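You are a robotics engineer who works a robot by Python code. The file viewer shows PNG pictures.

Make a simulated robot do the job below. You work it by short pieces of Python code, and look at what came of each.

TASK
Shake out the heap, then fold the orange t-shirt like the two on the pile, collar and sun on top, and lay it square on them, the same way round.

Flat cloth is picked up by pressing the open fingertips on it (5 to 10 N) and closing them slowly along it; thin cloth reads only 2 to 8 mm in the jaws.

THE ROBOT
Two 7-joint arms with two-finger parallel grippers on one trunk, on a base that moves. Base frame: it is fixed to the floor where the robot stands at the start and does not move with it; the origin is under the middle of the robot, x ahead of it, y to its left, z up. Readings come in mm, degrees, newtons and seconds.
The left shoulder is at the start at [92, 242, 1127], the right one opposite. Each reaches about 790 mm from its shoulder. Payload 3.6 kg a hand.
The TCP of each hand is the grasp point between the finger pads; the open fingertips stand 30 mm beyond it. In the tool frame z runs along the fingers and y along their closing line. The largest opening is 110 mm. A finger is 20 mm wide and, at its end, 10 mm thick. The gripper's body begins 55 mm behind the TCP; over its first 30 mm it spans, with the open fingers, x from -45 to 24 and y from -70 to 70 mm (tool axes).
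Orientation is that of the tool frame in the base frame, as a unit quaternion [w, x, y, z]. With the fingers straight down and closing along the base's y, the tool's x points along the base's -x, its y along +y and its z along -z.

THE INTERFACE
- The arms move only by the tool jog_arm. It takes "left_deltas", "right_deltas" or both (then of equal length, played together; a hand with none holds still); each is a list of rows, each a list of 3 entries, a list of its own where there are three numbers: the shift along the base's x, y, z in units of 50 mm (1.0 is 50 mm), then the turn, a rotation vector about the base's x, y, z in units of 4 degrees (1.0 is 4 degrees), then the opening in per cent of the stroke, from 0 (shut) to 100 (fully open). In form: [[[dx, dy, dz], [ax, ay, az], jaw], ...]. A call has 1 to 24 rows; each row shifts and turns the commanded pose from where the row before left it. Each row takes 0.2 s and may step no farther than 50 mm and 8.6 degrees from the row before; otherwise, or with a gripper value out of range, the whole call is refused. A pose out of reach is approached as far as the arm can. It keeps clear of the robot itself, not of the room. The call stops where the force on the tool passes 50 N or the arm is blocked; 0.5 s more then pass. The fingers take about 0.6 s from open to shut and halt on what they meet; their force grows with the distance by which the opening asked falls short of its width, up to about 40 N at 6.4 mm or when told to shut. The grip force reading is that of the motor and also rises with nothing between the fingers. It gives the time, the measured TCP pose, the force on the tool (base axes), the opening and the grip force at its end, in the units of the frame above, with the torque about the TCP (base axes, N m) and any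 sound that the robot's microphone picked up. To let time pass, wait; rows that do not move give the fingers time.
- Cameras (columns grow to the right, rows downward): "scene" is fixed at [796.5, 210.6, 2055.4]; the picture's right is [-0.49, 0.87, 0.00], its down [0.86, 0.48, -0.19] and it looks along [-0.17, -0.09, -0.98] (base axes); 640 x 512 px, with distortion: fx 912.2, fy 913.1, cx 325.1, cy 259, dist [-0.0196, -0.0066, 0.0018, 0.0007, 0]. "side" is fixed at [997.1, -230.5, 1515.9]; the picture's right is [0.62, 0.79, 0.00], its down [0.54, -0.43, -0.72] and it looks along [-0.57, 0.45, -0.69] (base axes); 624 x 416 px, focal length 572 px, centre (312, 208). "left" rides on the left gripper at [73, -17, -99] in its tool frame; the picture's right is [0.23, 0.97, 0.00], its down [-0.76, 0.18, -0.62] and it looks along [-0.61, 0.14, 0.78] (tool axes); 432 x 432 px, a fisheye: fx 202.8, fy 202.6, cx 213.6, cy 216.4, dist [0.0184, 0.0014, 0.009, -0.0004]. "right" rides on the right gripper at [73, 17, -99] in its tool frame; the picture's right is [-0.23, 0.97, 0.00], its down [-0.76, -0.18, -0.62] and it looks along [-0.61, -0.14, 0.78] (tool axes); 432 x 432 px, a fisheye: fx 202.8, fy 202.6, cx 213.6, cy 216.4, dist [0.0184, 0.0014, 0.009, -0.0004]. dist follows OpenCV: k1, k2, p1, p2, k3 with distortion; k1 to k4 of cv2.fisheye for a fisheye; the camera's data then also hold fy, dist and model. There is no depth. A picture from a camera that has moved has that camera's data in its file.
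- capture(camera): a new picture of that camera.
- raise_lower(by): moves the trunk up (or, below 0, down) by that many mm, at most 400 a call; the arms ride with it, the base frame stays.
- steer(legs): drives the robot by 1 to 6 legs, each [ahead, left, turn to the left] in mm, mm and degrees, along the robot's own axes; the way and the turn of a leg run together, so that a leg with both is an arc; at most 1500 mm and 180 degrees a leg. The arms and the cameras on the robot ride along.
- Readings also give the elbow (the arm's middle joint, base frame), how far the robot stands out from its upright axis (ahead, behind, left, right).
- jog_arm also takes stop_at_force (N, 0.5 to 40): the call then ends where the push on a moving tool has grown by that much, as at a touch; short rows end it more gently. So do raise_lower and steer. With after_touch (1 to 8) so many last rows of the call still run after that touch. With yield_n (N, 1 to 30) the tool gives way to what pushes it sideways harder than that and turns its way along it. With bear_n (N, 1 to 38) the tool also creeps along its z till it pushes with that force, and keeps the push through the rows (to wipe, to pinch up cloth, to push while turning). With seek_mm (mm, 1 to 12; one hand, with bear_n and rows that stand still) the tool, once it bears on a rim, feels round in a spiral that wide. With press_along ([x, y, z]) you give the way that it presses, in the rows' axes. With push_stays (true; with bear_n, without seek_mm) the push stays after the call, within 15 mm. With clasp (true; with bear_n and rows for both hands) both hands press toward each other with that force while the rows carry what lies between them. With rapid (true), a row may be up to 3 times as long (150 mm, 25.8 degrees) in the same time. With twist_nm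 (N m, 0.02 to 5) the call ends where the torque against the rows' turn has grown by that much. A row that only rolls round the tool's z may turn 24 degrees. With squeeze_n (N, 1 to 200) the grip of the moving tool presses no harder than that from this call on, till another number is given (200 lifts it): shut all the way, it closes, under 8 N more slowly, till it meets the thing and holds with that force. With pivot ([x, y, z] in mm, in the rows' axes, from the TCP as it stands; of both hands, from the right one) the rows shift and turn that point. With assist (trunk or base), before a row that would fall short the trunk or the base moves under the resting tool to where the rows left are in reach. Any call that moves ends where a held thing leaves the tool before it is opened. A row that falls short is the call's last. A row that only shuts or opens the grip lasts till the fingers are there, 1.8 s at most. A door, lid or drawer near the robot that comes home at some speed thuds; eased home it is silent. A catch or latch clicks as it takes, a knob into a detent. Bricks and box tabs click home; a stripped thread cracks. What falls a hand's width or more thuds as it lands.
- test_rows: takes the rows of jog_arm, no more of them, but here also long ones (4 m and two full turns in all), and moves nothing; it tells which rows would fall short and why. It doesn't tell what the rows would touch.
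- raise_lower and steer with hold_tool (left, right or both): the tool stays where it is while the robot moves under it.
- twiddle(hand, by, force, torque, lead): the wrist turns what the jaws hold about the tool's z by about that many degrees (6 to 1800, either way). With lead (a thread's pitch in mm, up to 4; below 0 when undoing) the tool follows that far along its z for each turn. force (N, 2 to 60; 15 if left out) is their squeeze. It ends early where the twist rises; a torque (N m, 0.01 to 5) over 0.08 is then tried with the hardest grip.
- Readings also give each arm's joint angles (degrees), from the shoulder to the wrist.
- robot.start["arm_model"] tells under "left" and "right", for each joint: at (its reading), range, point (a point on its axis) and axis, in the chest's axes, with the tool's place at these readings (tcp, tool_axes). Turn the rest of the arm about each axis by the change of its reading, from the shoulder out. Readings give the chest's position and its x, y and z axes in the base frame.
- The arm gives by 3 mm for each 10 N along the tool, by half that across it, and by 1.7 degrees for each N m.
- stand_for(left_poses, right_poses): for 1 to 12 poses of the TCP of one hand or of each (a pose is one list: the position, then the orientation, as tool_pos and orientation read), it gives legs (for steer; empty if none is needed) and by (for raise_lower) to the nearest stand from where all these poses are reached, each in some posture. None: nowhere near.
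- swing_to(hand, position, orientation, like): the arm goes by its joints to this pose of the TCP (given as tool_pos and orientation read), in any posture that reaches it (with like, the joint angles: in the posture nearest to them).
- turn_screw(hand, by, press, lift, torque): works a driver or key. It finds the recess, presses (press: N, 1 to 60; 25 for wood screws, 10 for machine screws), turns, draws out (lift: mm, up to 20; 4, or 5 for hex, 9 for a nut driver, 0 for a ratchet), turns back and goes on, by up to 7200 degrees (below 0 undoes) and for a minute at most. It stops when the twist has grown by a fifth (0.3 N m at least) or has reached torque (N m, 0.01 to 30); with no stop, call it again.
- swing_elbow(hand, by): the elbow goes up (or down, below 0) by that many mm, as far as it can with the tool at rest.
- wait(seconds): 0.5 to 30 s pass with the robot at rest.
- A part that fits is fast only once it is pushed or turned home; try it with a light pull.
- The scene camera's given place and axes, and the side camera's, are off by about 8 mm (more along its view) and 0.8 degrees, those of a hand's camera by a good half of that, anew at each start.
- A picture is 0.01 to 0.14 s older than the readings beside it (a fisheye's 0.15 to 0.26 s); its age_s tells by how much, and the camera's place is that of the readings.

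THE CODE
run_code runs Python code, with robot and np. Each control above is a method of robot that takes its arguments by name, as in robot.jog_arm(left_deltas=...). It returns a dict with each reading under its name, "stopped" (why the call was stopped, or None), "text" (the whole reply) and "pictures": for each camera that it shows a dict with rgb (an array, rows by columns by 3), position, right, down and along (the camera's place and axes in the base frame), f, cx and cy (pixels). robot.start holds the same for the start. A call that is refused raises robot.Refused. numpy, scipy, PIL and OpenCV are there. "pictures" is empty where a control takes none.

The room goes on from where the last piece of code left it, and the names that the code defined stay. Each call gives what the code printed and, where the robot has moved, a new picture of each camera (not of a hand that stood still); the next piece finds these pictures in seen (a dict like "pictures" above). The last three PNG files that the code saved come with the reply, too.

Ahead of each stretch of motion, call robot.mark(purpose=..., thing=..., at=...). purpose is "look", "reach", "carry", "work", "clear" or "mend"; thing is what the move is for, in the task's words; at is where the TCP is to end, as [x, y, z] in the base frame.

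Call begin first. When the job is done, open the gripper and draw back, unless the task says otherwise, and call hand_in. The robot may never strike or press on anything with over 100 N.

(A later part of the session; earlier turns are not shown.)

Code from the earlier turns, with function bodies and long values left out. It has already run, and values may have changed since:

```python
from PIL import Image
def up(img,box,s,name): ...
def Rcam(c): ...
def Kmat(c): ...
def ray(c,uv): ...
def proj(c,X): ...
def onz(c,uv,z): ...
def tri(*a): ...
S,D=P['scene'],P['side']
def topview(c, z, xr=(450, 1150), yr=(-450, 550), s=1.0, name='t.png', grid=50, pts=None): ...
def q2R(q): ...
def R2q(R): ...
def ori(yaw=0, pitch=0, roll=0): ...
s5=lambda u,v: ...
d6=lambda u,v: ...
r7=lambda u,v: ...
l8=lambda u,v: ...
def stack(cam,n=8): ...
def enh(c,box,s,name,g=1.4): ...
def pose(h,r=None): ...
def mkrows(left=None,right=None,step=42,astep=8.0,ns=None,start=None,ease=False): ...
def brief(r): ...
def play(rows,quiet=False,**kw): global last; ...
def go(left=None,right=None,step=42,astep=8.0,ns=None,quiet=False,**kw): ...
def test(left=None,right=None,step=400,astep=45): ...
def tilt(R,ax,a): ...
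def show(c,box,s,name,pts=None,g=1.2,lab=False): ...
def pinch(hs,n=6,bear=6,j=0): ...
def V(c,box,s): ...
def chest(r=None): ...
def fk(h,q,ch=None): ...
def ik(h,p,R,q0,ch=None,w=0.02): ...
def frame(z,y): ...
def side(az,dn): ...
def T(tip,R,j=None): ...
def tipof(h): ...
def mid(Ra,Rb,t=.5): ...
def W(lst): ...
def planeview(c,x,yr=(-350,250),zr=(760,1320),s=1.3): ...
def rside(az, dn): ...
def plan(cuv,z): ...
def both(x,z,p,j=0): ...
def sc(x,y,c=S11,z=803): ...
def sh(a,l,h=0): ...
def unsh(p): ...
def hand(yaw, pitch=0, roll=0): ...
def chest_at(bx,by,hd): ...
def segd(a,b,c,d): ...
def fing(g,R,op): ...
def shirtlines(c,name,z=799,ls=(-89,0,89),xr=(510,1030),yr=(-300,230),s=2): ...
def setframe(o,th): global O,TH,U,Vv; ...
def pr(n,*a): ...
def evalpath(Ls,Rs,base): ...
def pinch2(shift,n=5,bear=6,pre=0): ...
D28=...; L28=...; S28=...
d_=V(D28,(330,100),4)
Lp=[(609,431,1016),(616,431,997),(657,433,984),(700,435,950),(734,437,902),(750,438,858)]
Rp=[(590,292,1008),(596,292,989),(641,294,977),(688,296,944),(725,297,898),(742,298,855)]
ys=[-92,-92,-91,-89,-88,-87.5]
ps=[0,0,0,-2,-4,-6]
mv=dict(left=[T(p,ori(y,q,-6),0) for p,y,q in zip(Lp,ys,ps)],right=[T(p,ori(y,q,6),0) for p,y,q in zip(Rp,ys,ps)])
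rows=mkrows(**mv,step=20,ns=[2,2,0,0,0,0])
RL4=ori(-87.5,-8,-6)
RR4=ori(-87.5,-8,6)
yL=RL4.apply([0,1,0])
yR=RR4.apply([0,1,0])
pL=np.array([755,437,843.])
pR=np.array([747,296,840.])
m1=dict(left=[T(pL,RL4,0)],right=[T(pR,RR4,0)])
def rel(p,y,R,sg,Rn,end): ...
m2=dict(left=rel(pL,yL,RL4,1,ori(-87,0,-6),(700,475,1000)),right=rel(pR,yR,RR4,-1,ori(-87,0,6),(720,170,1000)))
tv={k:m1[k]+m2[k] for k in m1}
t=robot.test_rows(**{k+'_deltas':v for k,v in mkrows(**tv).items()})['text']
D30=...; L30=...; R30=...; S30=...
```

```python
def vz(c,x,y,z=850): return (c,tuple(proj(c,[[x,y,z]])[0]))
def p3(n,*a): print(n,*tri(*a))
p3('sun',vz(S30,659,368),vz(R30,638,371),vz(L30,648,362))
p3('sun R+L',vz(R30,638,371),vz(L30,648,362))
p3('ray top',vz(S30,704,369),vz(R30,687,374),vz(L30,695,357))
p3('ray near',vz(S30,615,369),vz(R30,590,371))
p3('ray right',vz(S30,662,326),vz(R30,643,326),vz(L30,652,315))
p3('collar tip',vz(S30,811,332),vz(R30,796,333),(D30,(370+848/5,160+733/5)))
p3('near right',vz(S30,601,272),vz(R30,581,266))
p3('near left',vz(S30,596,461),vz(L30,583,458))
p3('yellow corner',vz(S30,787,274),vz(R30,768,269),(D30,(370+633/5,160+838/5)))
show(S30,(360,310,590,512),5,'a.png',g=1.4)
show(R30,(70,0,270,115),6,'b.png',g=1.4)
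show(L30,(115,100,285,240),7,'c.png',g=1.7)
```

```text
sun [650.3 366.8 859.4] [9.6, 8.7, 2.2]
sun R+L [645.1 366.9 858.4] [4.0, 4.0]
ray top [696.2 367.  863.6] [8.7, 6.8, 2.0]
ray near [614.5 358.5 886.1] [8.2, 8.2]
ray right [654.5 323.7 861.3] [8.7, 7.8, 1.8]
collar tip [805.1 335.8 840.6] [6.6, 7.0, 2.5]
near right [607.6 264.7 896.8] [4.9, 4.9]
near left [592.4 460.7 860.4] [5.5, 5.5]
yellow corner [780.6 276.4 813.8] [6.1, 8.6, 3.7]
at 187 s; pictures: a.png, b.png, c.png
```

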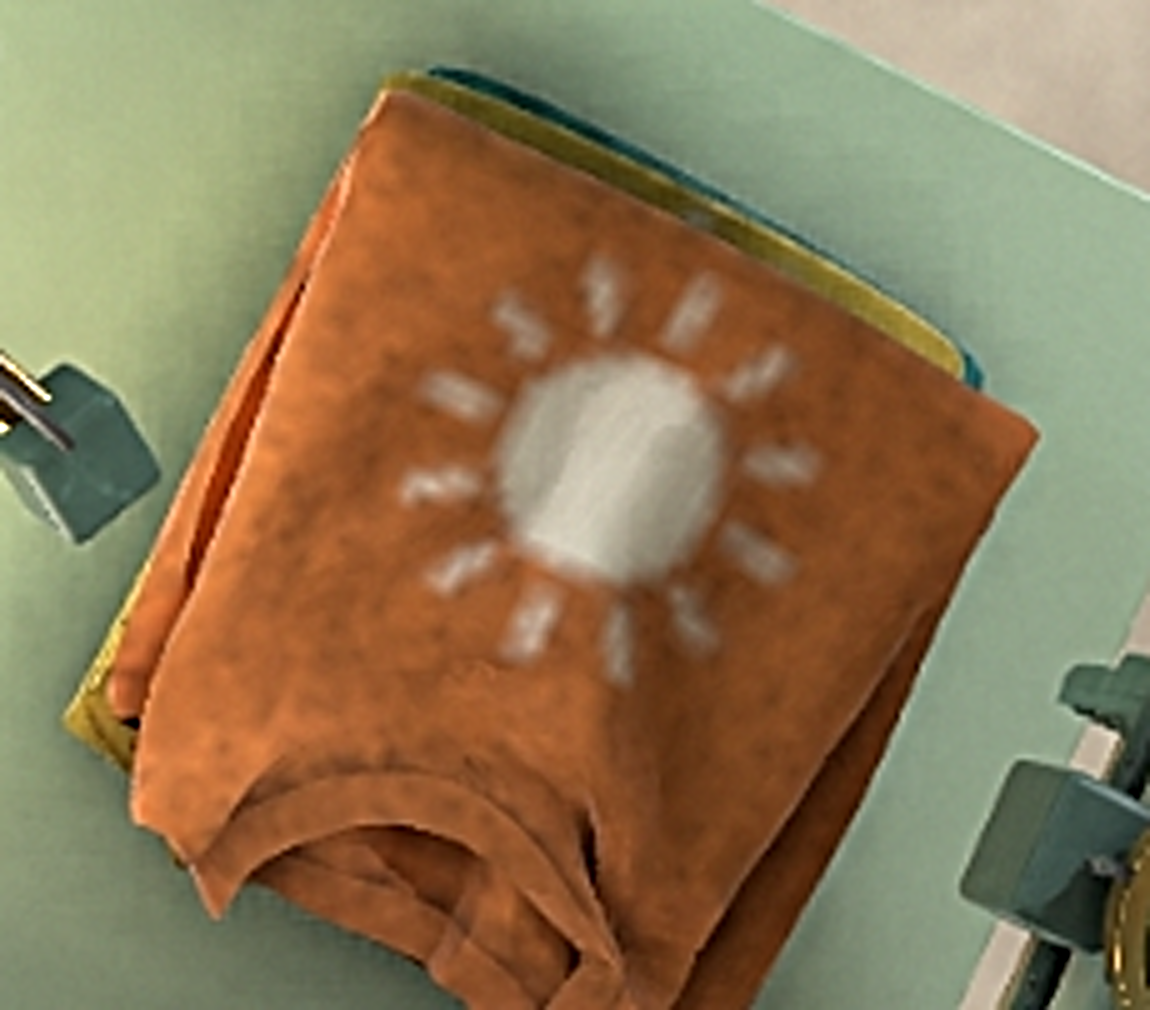

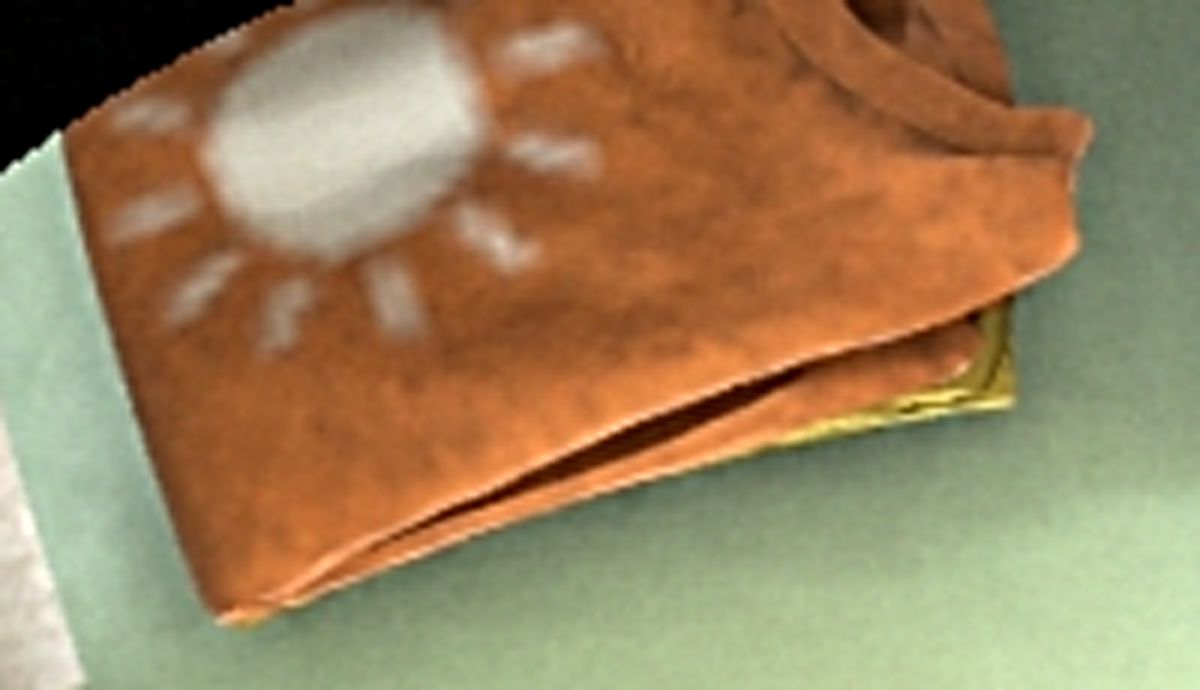

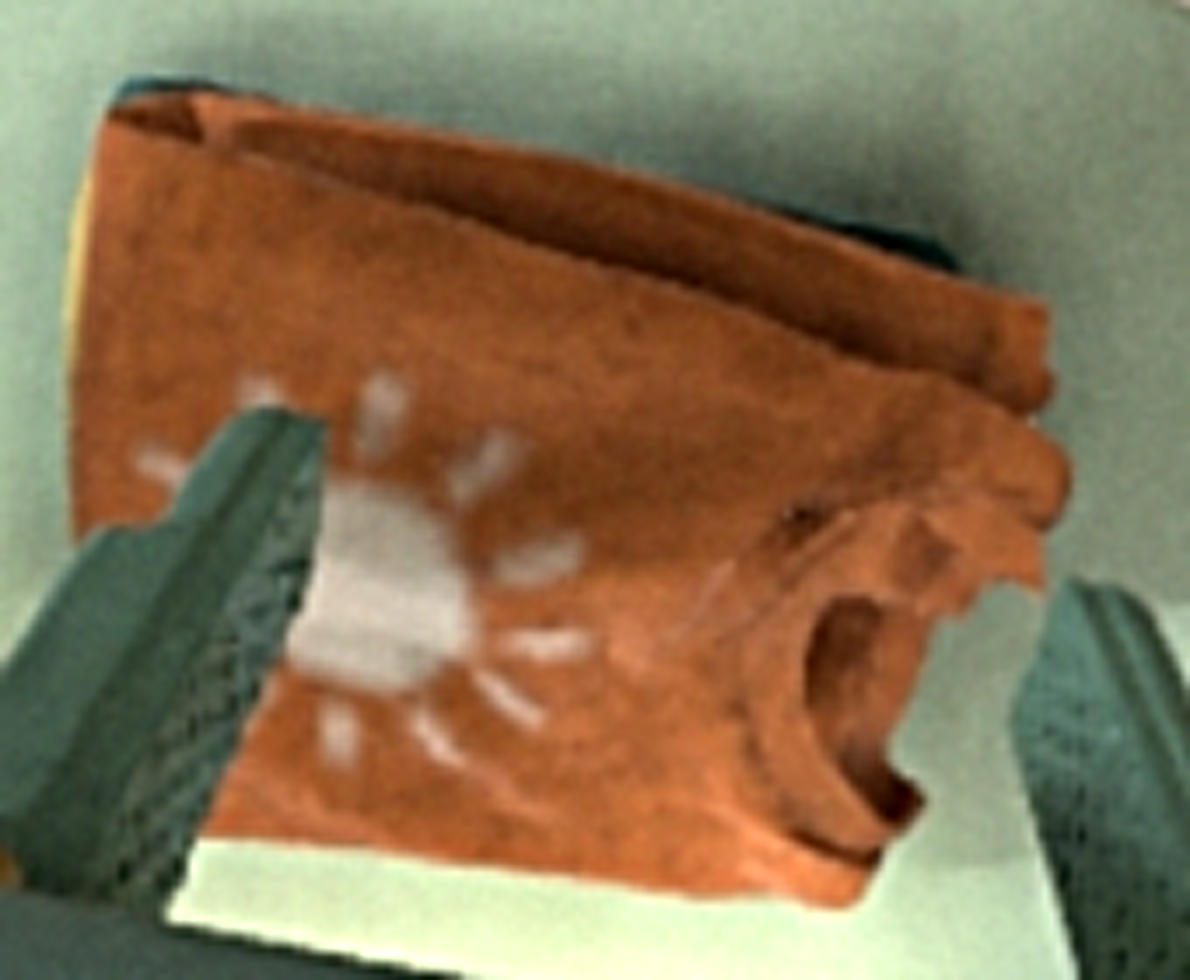

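```python
d_=V(D30,(370,160),5);s_=V(S30,(360,310),5)
p3('orange top ray',s_(530,625),d_(642,422))
p3('orange ray right',s_(458,568),d_(582,458))
p3('orange ray left',s_(618,645),d_(668,375))
p3('orange collar front',s_(400,772),d_(745,545))
p3('orange collar left',s_(620,968),d_(925,462))
p3('orange shoulder right',s_(135,815),d_(755,745))
d0=V(D,(240,160),3);s0=V(S,(350,300),4)
p3('yellow top ray',s0(475,478),d0(725,282))
p3('yellow ray right',s0(425,428),d0(686,290))
p3('yellow collar front',s0(395,578),d0(772,345))
p3('yellow tip',s0(183,730),d0(858,472))
```

```text
orange top ray [704.6 364.7 869.7] [2.6, 2.6]
orange ray right [700.6 342.5 865. ] [2.5, 2.5]
orange ray left [697.7 386.3 870.9] [3.1, 3.1]
orange collar front [753.  353.6 864.6] [2.5, 2.5]
orange collar left [767.5 424.3 865. ] [3.7, 3.7]
orange shoulder right [796.8 300.9 857.6] [1.0, 1.0]
yellow top ray [682.3 364.1 828.8] [2.1, 2.1]
yellow ray right [675.4 341.3 831.6] [3.0, 3.0]
yellow collar front [722.9 357.  819.6] [2.7, 2.7]
yellow tip [801.6 318.8 827.4] [1.3, 1.3]
at 187 s; pictures: none, as the robot has not moved
```

```python
RP=hand(3,0,0); c=np.array([697,369,0.])
m1=dict(left=[T((698,385,925),RP,20),T(c+[0,0,880],RP,14)],right=[T((680,60,1005),ori(-87,0,6),100),T((660,20,1005),ori(-87,0,6),100)])
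t=robot.test_rows(**{k+'_deltas':v for k,v in mkrows(left=m1['left']+[T(c+[0,0,845],RP,14)],right=m1['right']+[(None,None,None)]).items()})['text'];print(t)
if t.startswith('every'):
    robot.mark(purpose="work",thing="folded orange t-shirt (smooth it flat)",at=(c+[0,0,885]).tolist())
    go(**m1,astep=8.3,ns=[0,2],quiet=True)
    r=go(left=[T(c+[0,0,850],RP,14)],step=5,stop_at_force=2.5)
    tl=tipof('left');print(tl)
    go(left=[T(tl+[0,0,1],RP,62),T(tl+[0,0,14],RP,66),T(tl+[-10,0,95],RP,70)],ns=[5,2,0])
    D31=stack('side',4);S31=stack('scene',4);L31=stack('left',3)
    show(D31,(370,160,600,350),5,'a.png',g=1.5)
    show(L31,(60,20,380,260),4,'b.png',g=1.7)
```

```text
every row is in reach
t 192.5 stopped stopped in row 7 (left hand): the force on the tool changed by as much as was asked; the commanded pose now lies on the row's line, as far along as the tool got
left [697.2, 368.6, 881.8] z [ 0. -0. -1.] y [-0.05  1.   -0.  ] F [-1.1, -0.4, 1.6] open 15.2 grip 0.0 q [93.6, 25.8, -90.0, 97.3, 115.9, -105.7, 93.0] elb [513.9, 593.0, 1088.9]
right [659.6, 16.9, 1034.0] z [-0.    0.1  -0.99] y [1.   0.05 0.  ] F [0.0, -0.2, 0.2] open 109.5 grip 0.0 q [133.4, 65.5, -104.7, 133.3, -102.3, 103.9, -43.8] elb [591.0, -283.1, 1204.8]
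left joints allow a turn about the tool's z of: [290.0, -110.0] | trunk travel left (down, up): [-246.0, 517.0] | robot x, y, heading: [235.8, 149.9, 15.0] | chest position: [306.8, 172.5, 1133.1] | stopped in row 7 (left hand): the force on the tool changed by as much as was asked; the commanded pose now lies on the row's line, as far along as the tool got
[697.26157499 368.54166264 851.80011991]
t 195.5 stopped None
left [686.8, 369.2, 976.4] z [ 0.  0. -1.] y [-0.05  1.    0.  ] F [-0.3, -0.2, 0.1] open 78.1 grip 0.1 q [106.8, 27.1, -89.9, 100.9, 131.3, -111.9, 98.0] elb [511.0, 599.0, 1156.1]
right [659.8, 17.0, 1034.0] z [-0.    0.1  -0.99] y [1.   0.05 0.  ] F [0.2, -0.4, 0.1] open 109.5 grip 0.0 q [133.4, 65.5, -104.7, 133.3, -102.3, 103.9, -43.8] elb [591.0, -283.1, 1204.8]
left joints allow a turn about the tool's z of: [300.0, -120.0] | trunk travel left (down, up): [-246.0, 517.0] | robot x, y, heading: [235.8, 149.9, 15.0] | chest position: [307.1, 172.6, 1133.0]
at 195 s; pictures: scene, right, left, side, a.png, b.png
```

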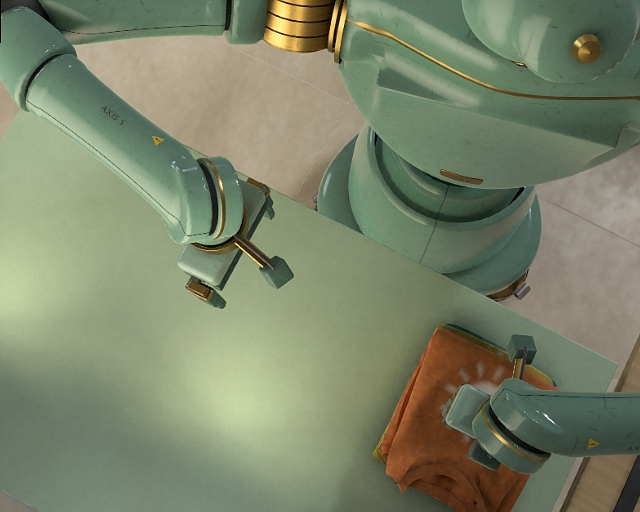

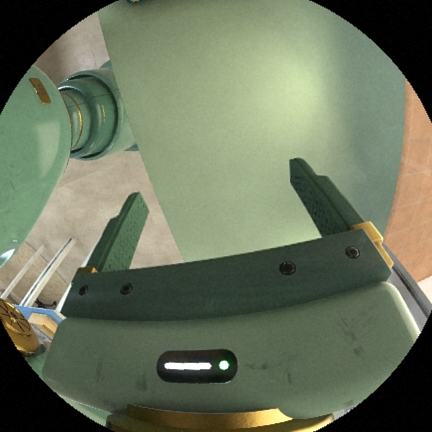

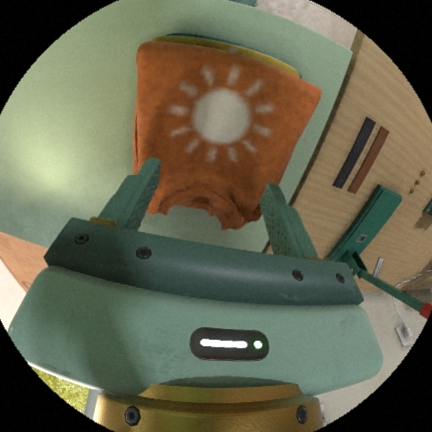

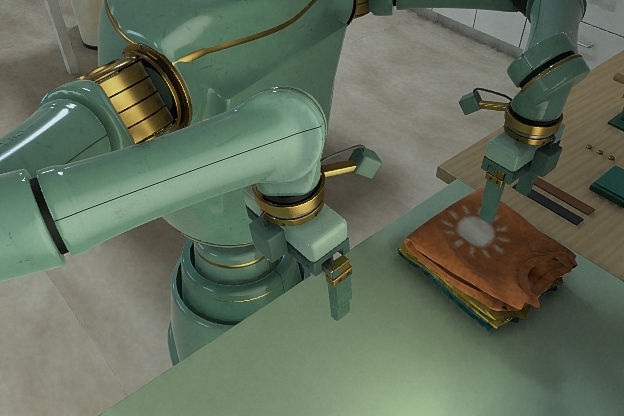

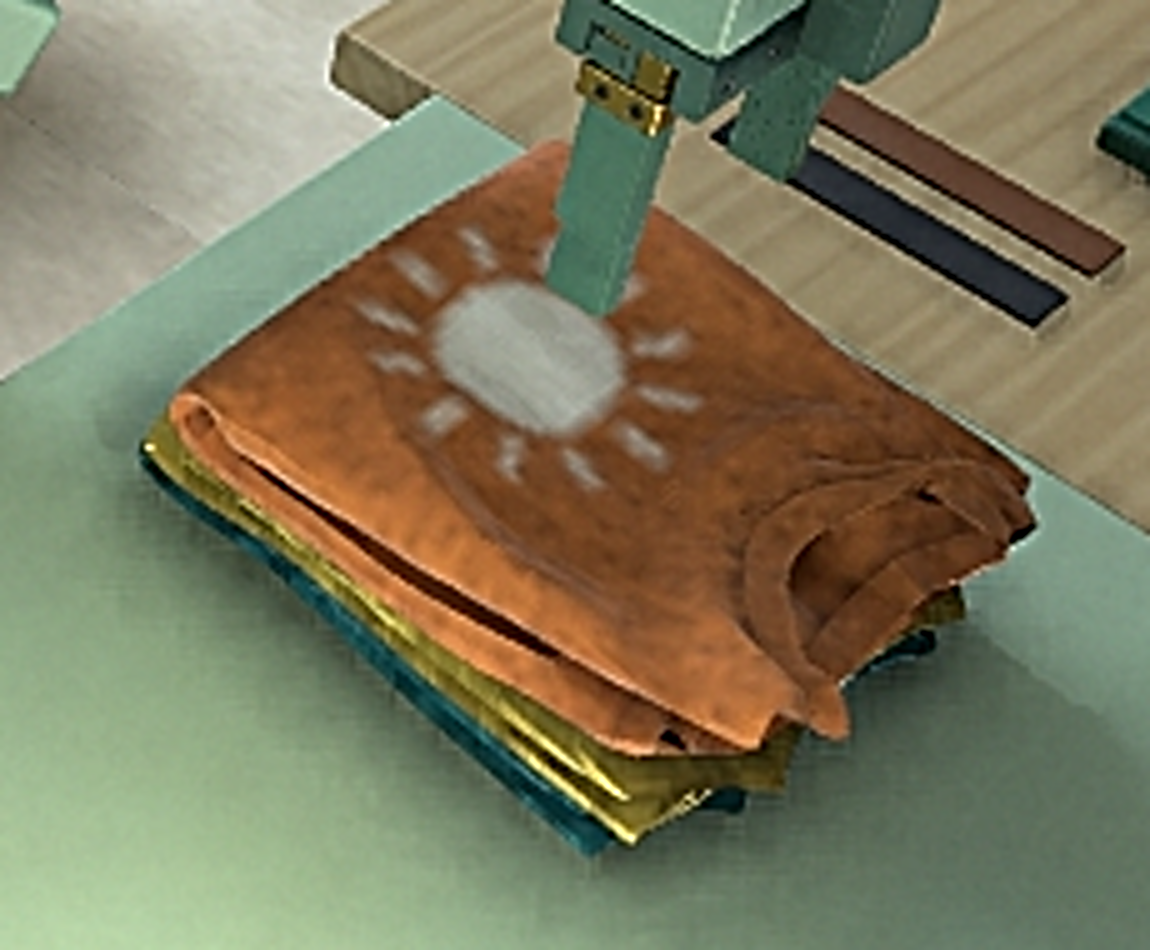

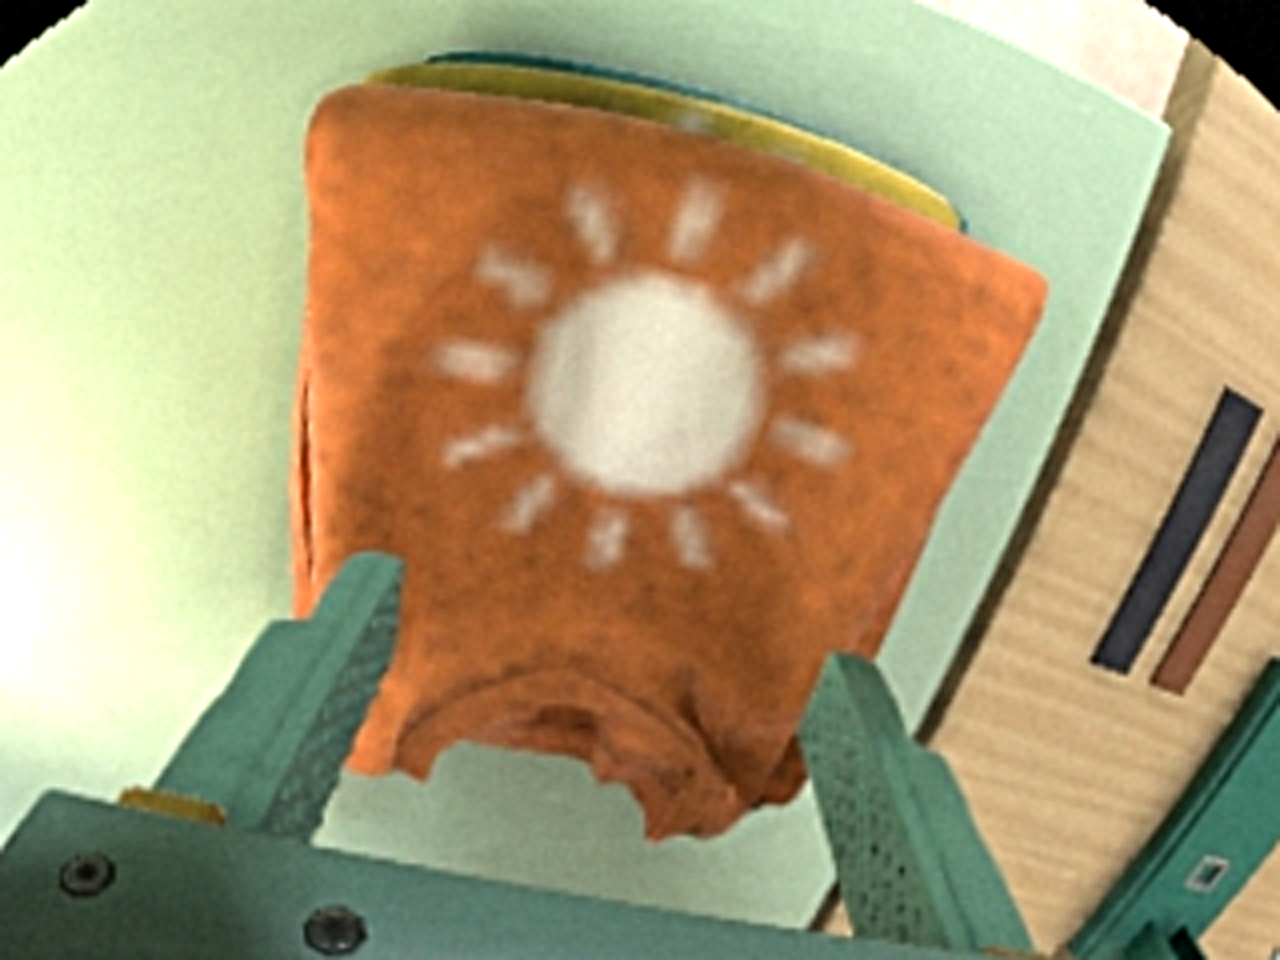

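```python
mv=dict(left=[((560,490,1070),RP,100)])
t=robot.test_rows(left_deltas=mkrows(**mv)['left'])['text'];print(t)
if t.startswith('every'):
    robot.mark(purpose="clear",thing="folded orange t-shirt",at=[560,490,1070])
    go(**mv,step=38)
S32=stack('scene',4);D32=stack('side',4)
d_=V(D32,(370,160),5)
p3('top ray',vz(S32,704,369),d_(640,445));p3('sun',vz(S32,659,368),d_(530,358))
a=topview(S,826,xr=(530,870),yr=(220,520),s=2.4,name=None);b=topview(S32,850,xr=(530,870),yr=(220,520),s=2.4,name=None)
Image.fromarray(np.hstack([a,b])).save('a.png')
show(D32,(370,160,600,350),5,'b.png',g=1.5)
```

```text
every row is in reach
t 197.1 stopped None
left [560.4, 489.0, 1069.5] z [-0.   -0.01 -1.  ] y [-0.05  1.   -0.01] F [-0.1, -0.4, -0.2] open 109.9 grip 0.2 q [124.3, 57.9, -89.6, 123.7, 154.1, -123.2, 98.2] elb [365.9, 696.8, 1202.9]
right [659.7, 17.1, 1033.9] z [-0.    0.1  -0.99] y [1.   0.05 0.  ] F [0.3, -0.1, 0.0] open 109.5 grip 0.0 q [133.5, 65.6, -104.7, 133.3, -102.2, 104.0, -43.8] elb [590.9, -283.0, 1204.0]
left joints allow a turn about the tool's z of: [290.0, -110.0] | trunk travel left (down, up): [-246.0, 517.0] | robot x, y, heading: [235.8, 149.9, 15.0] | chest position: [307.1, 172.7, 1132.6]
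top ray [703.4 367.5 857. ] [1.2, 1.2]
sun [659.4 366.  861.2] [0.9, 0.9]
at 197 s; pictures: scene, left, side, a.png, b.png
```

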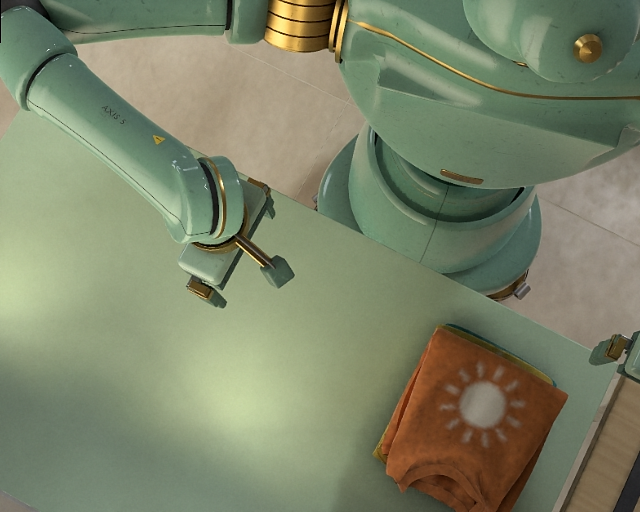

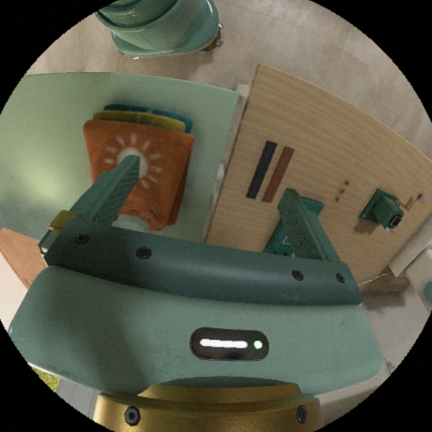

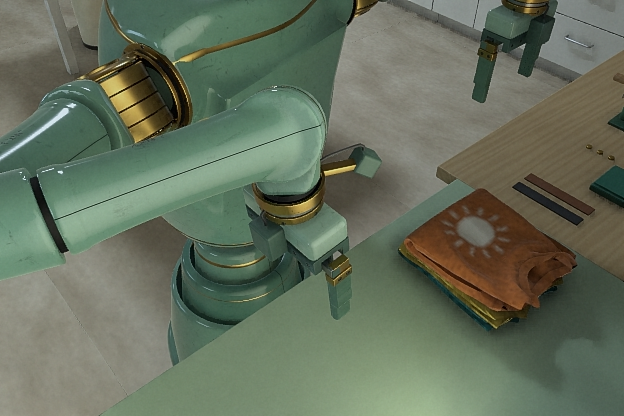

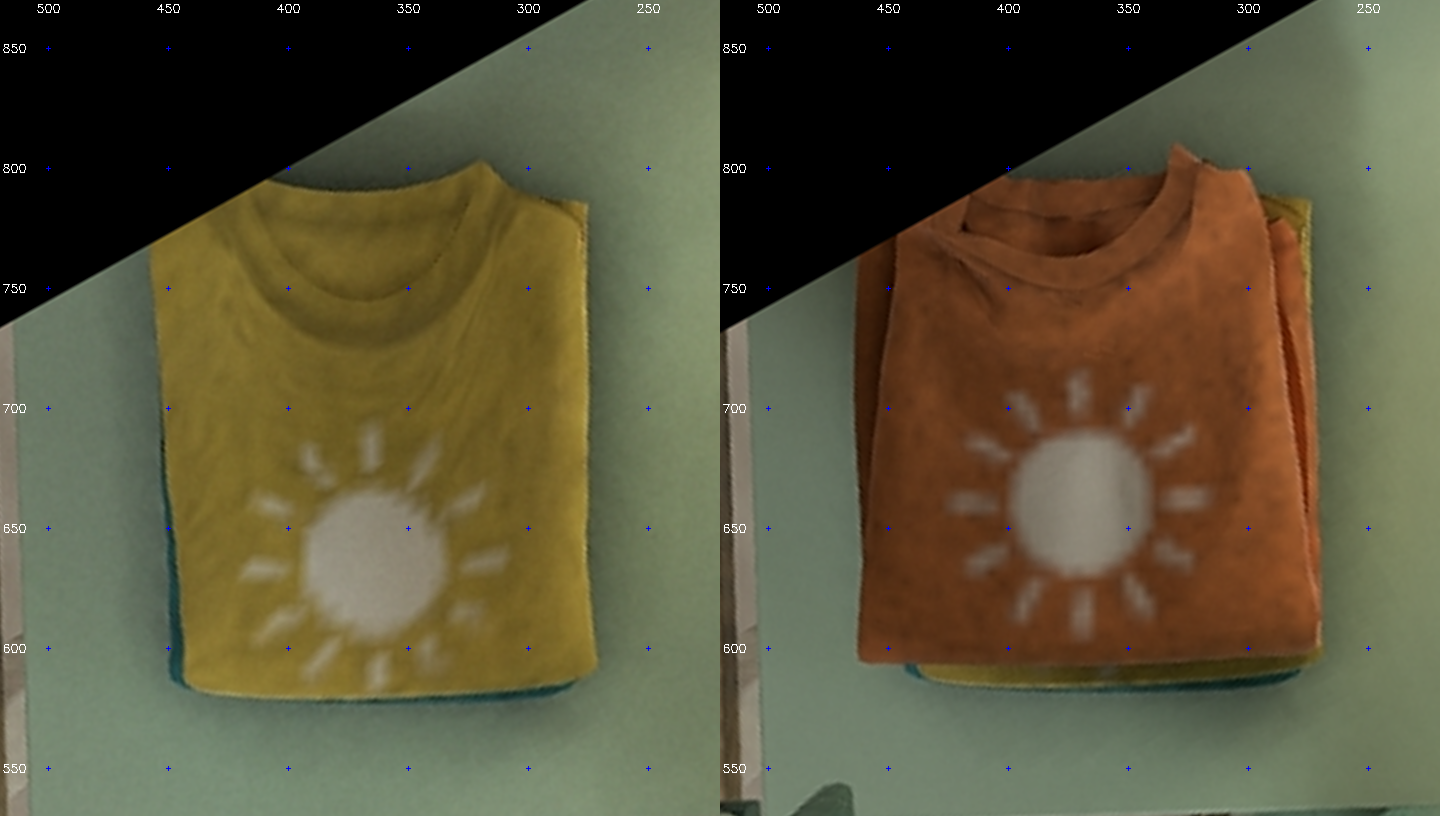

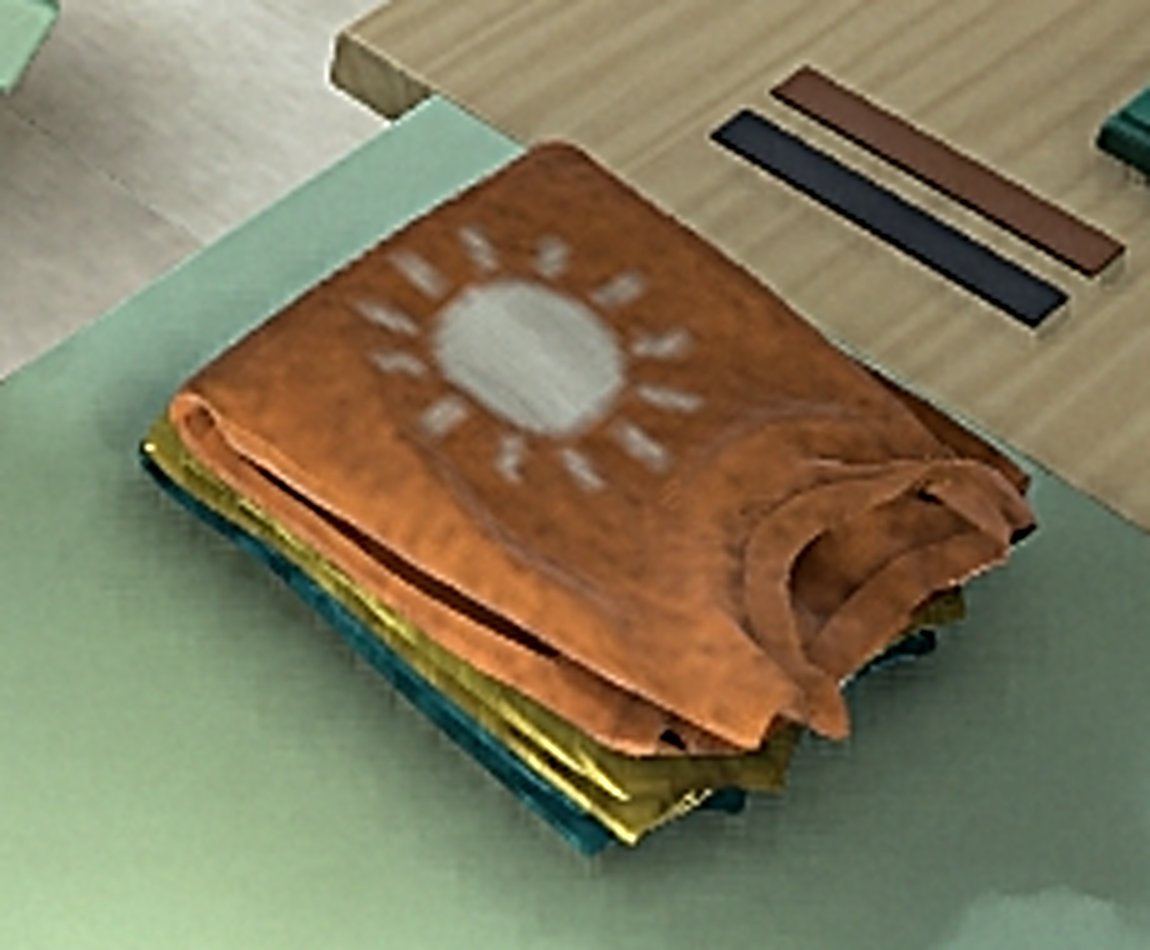

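Request:
hand_in()

```text
Handed in.
```

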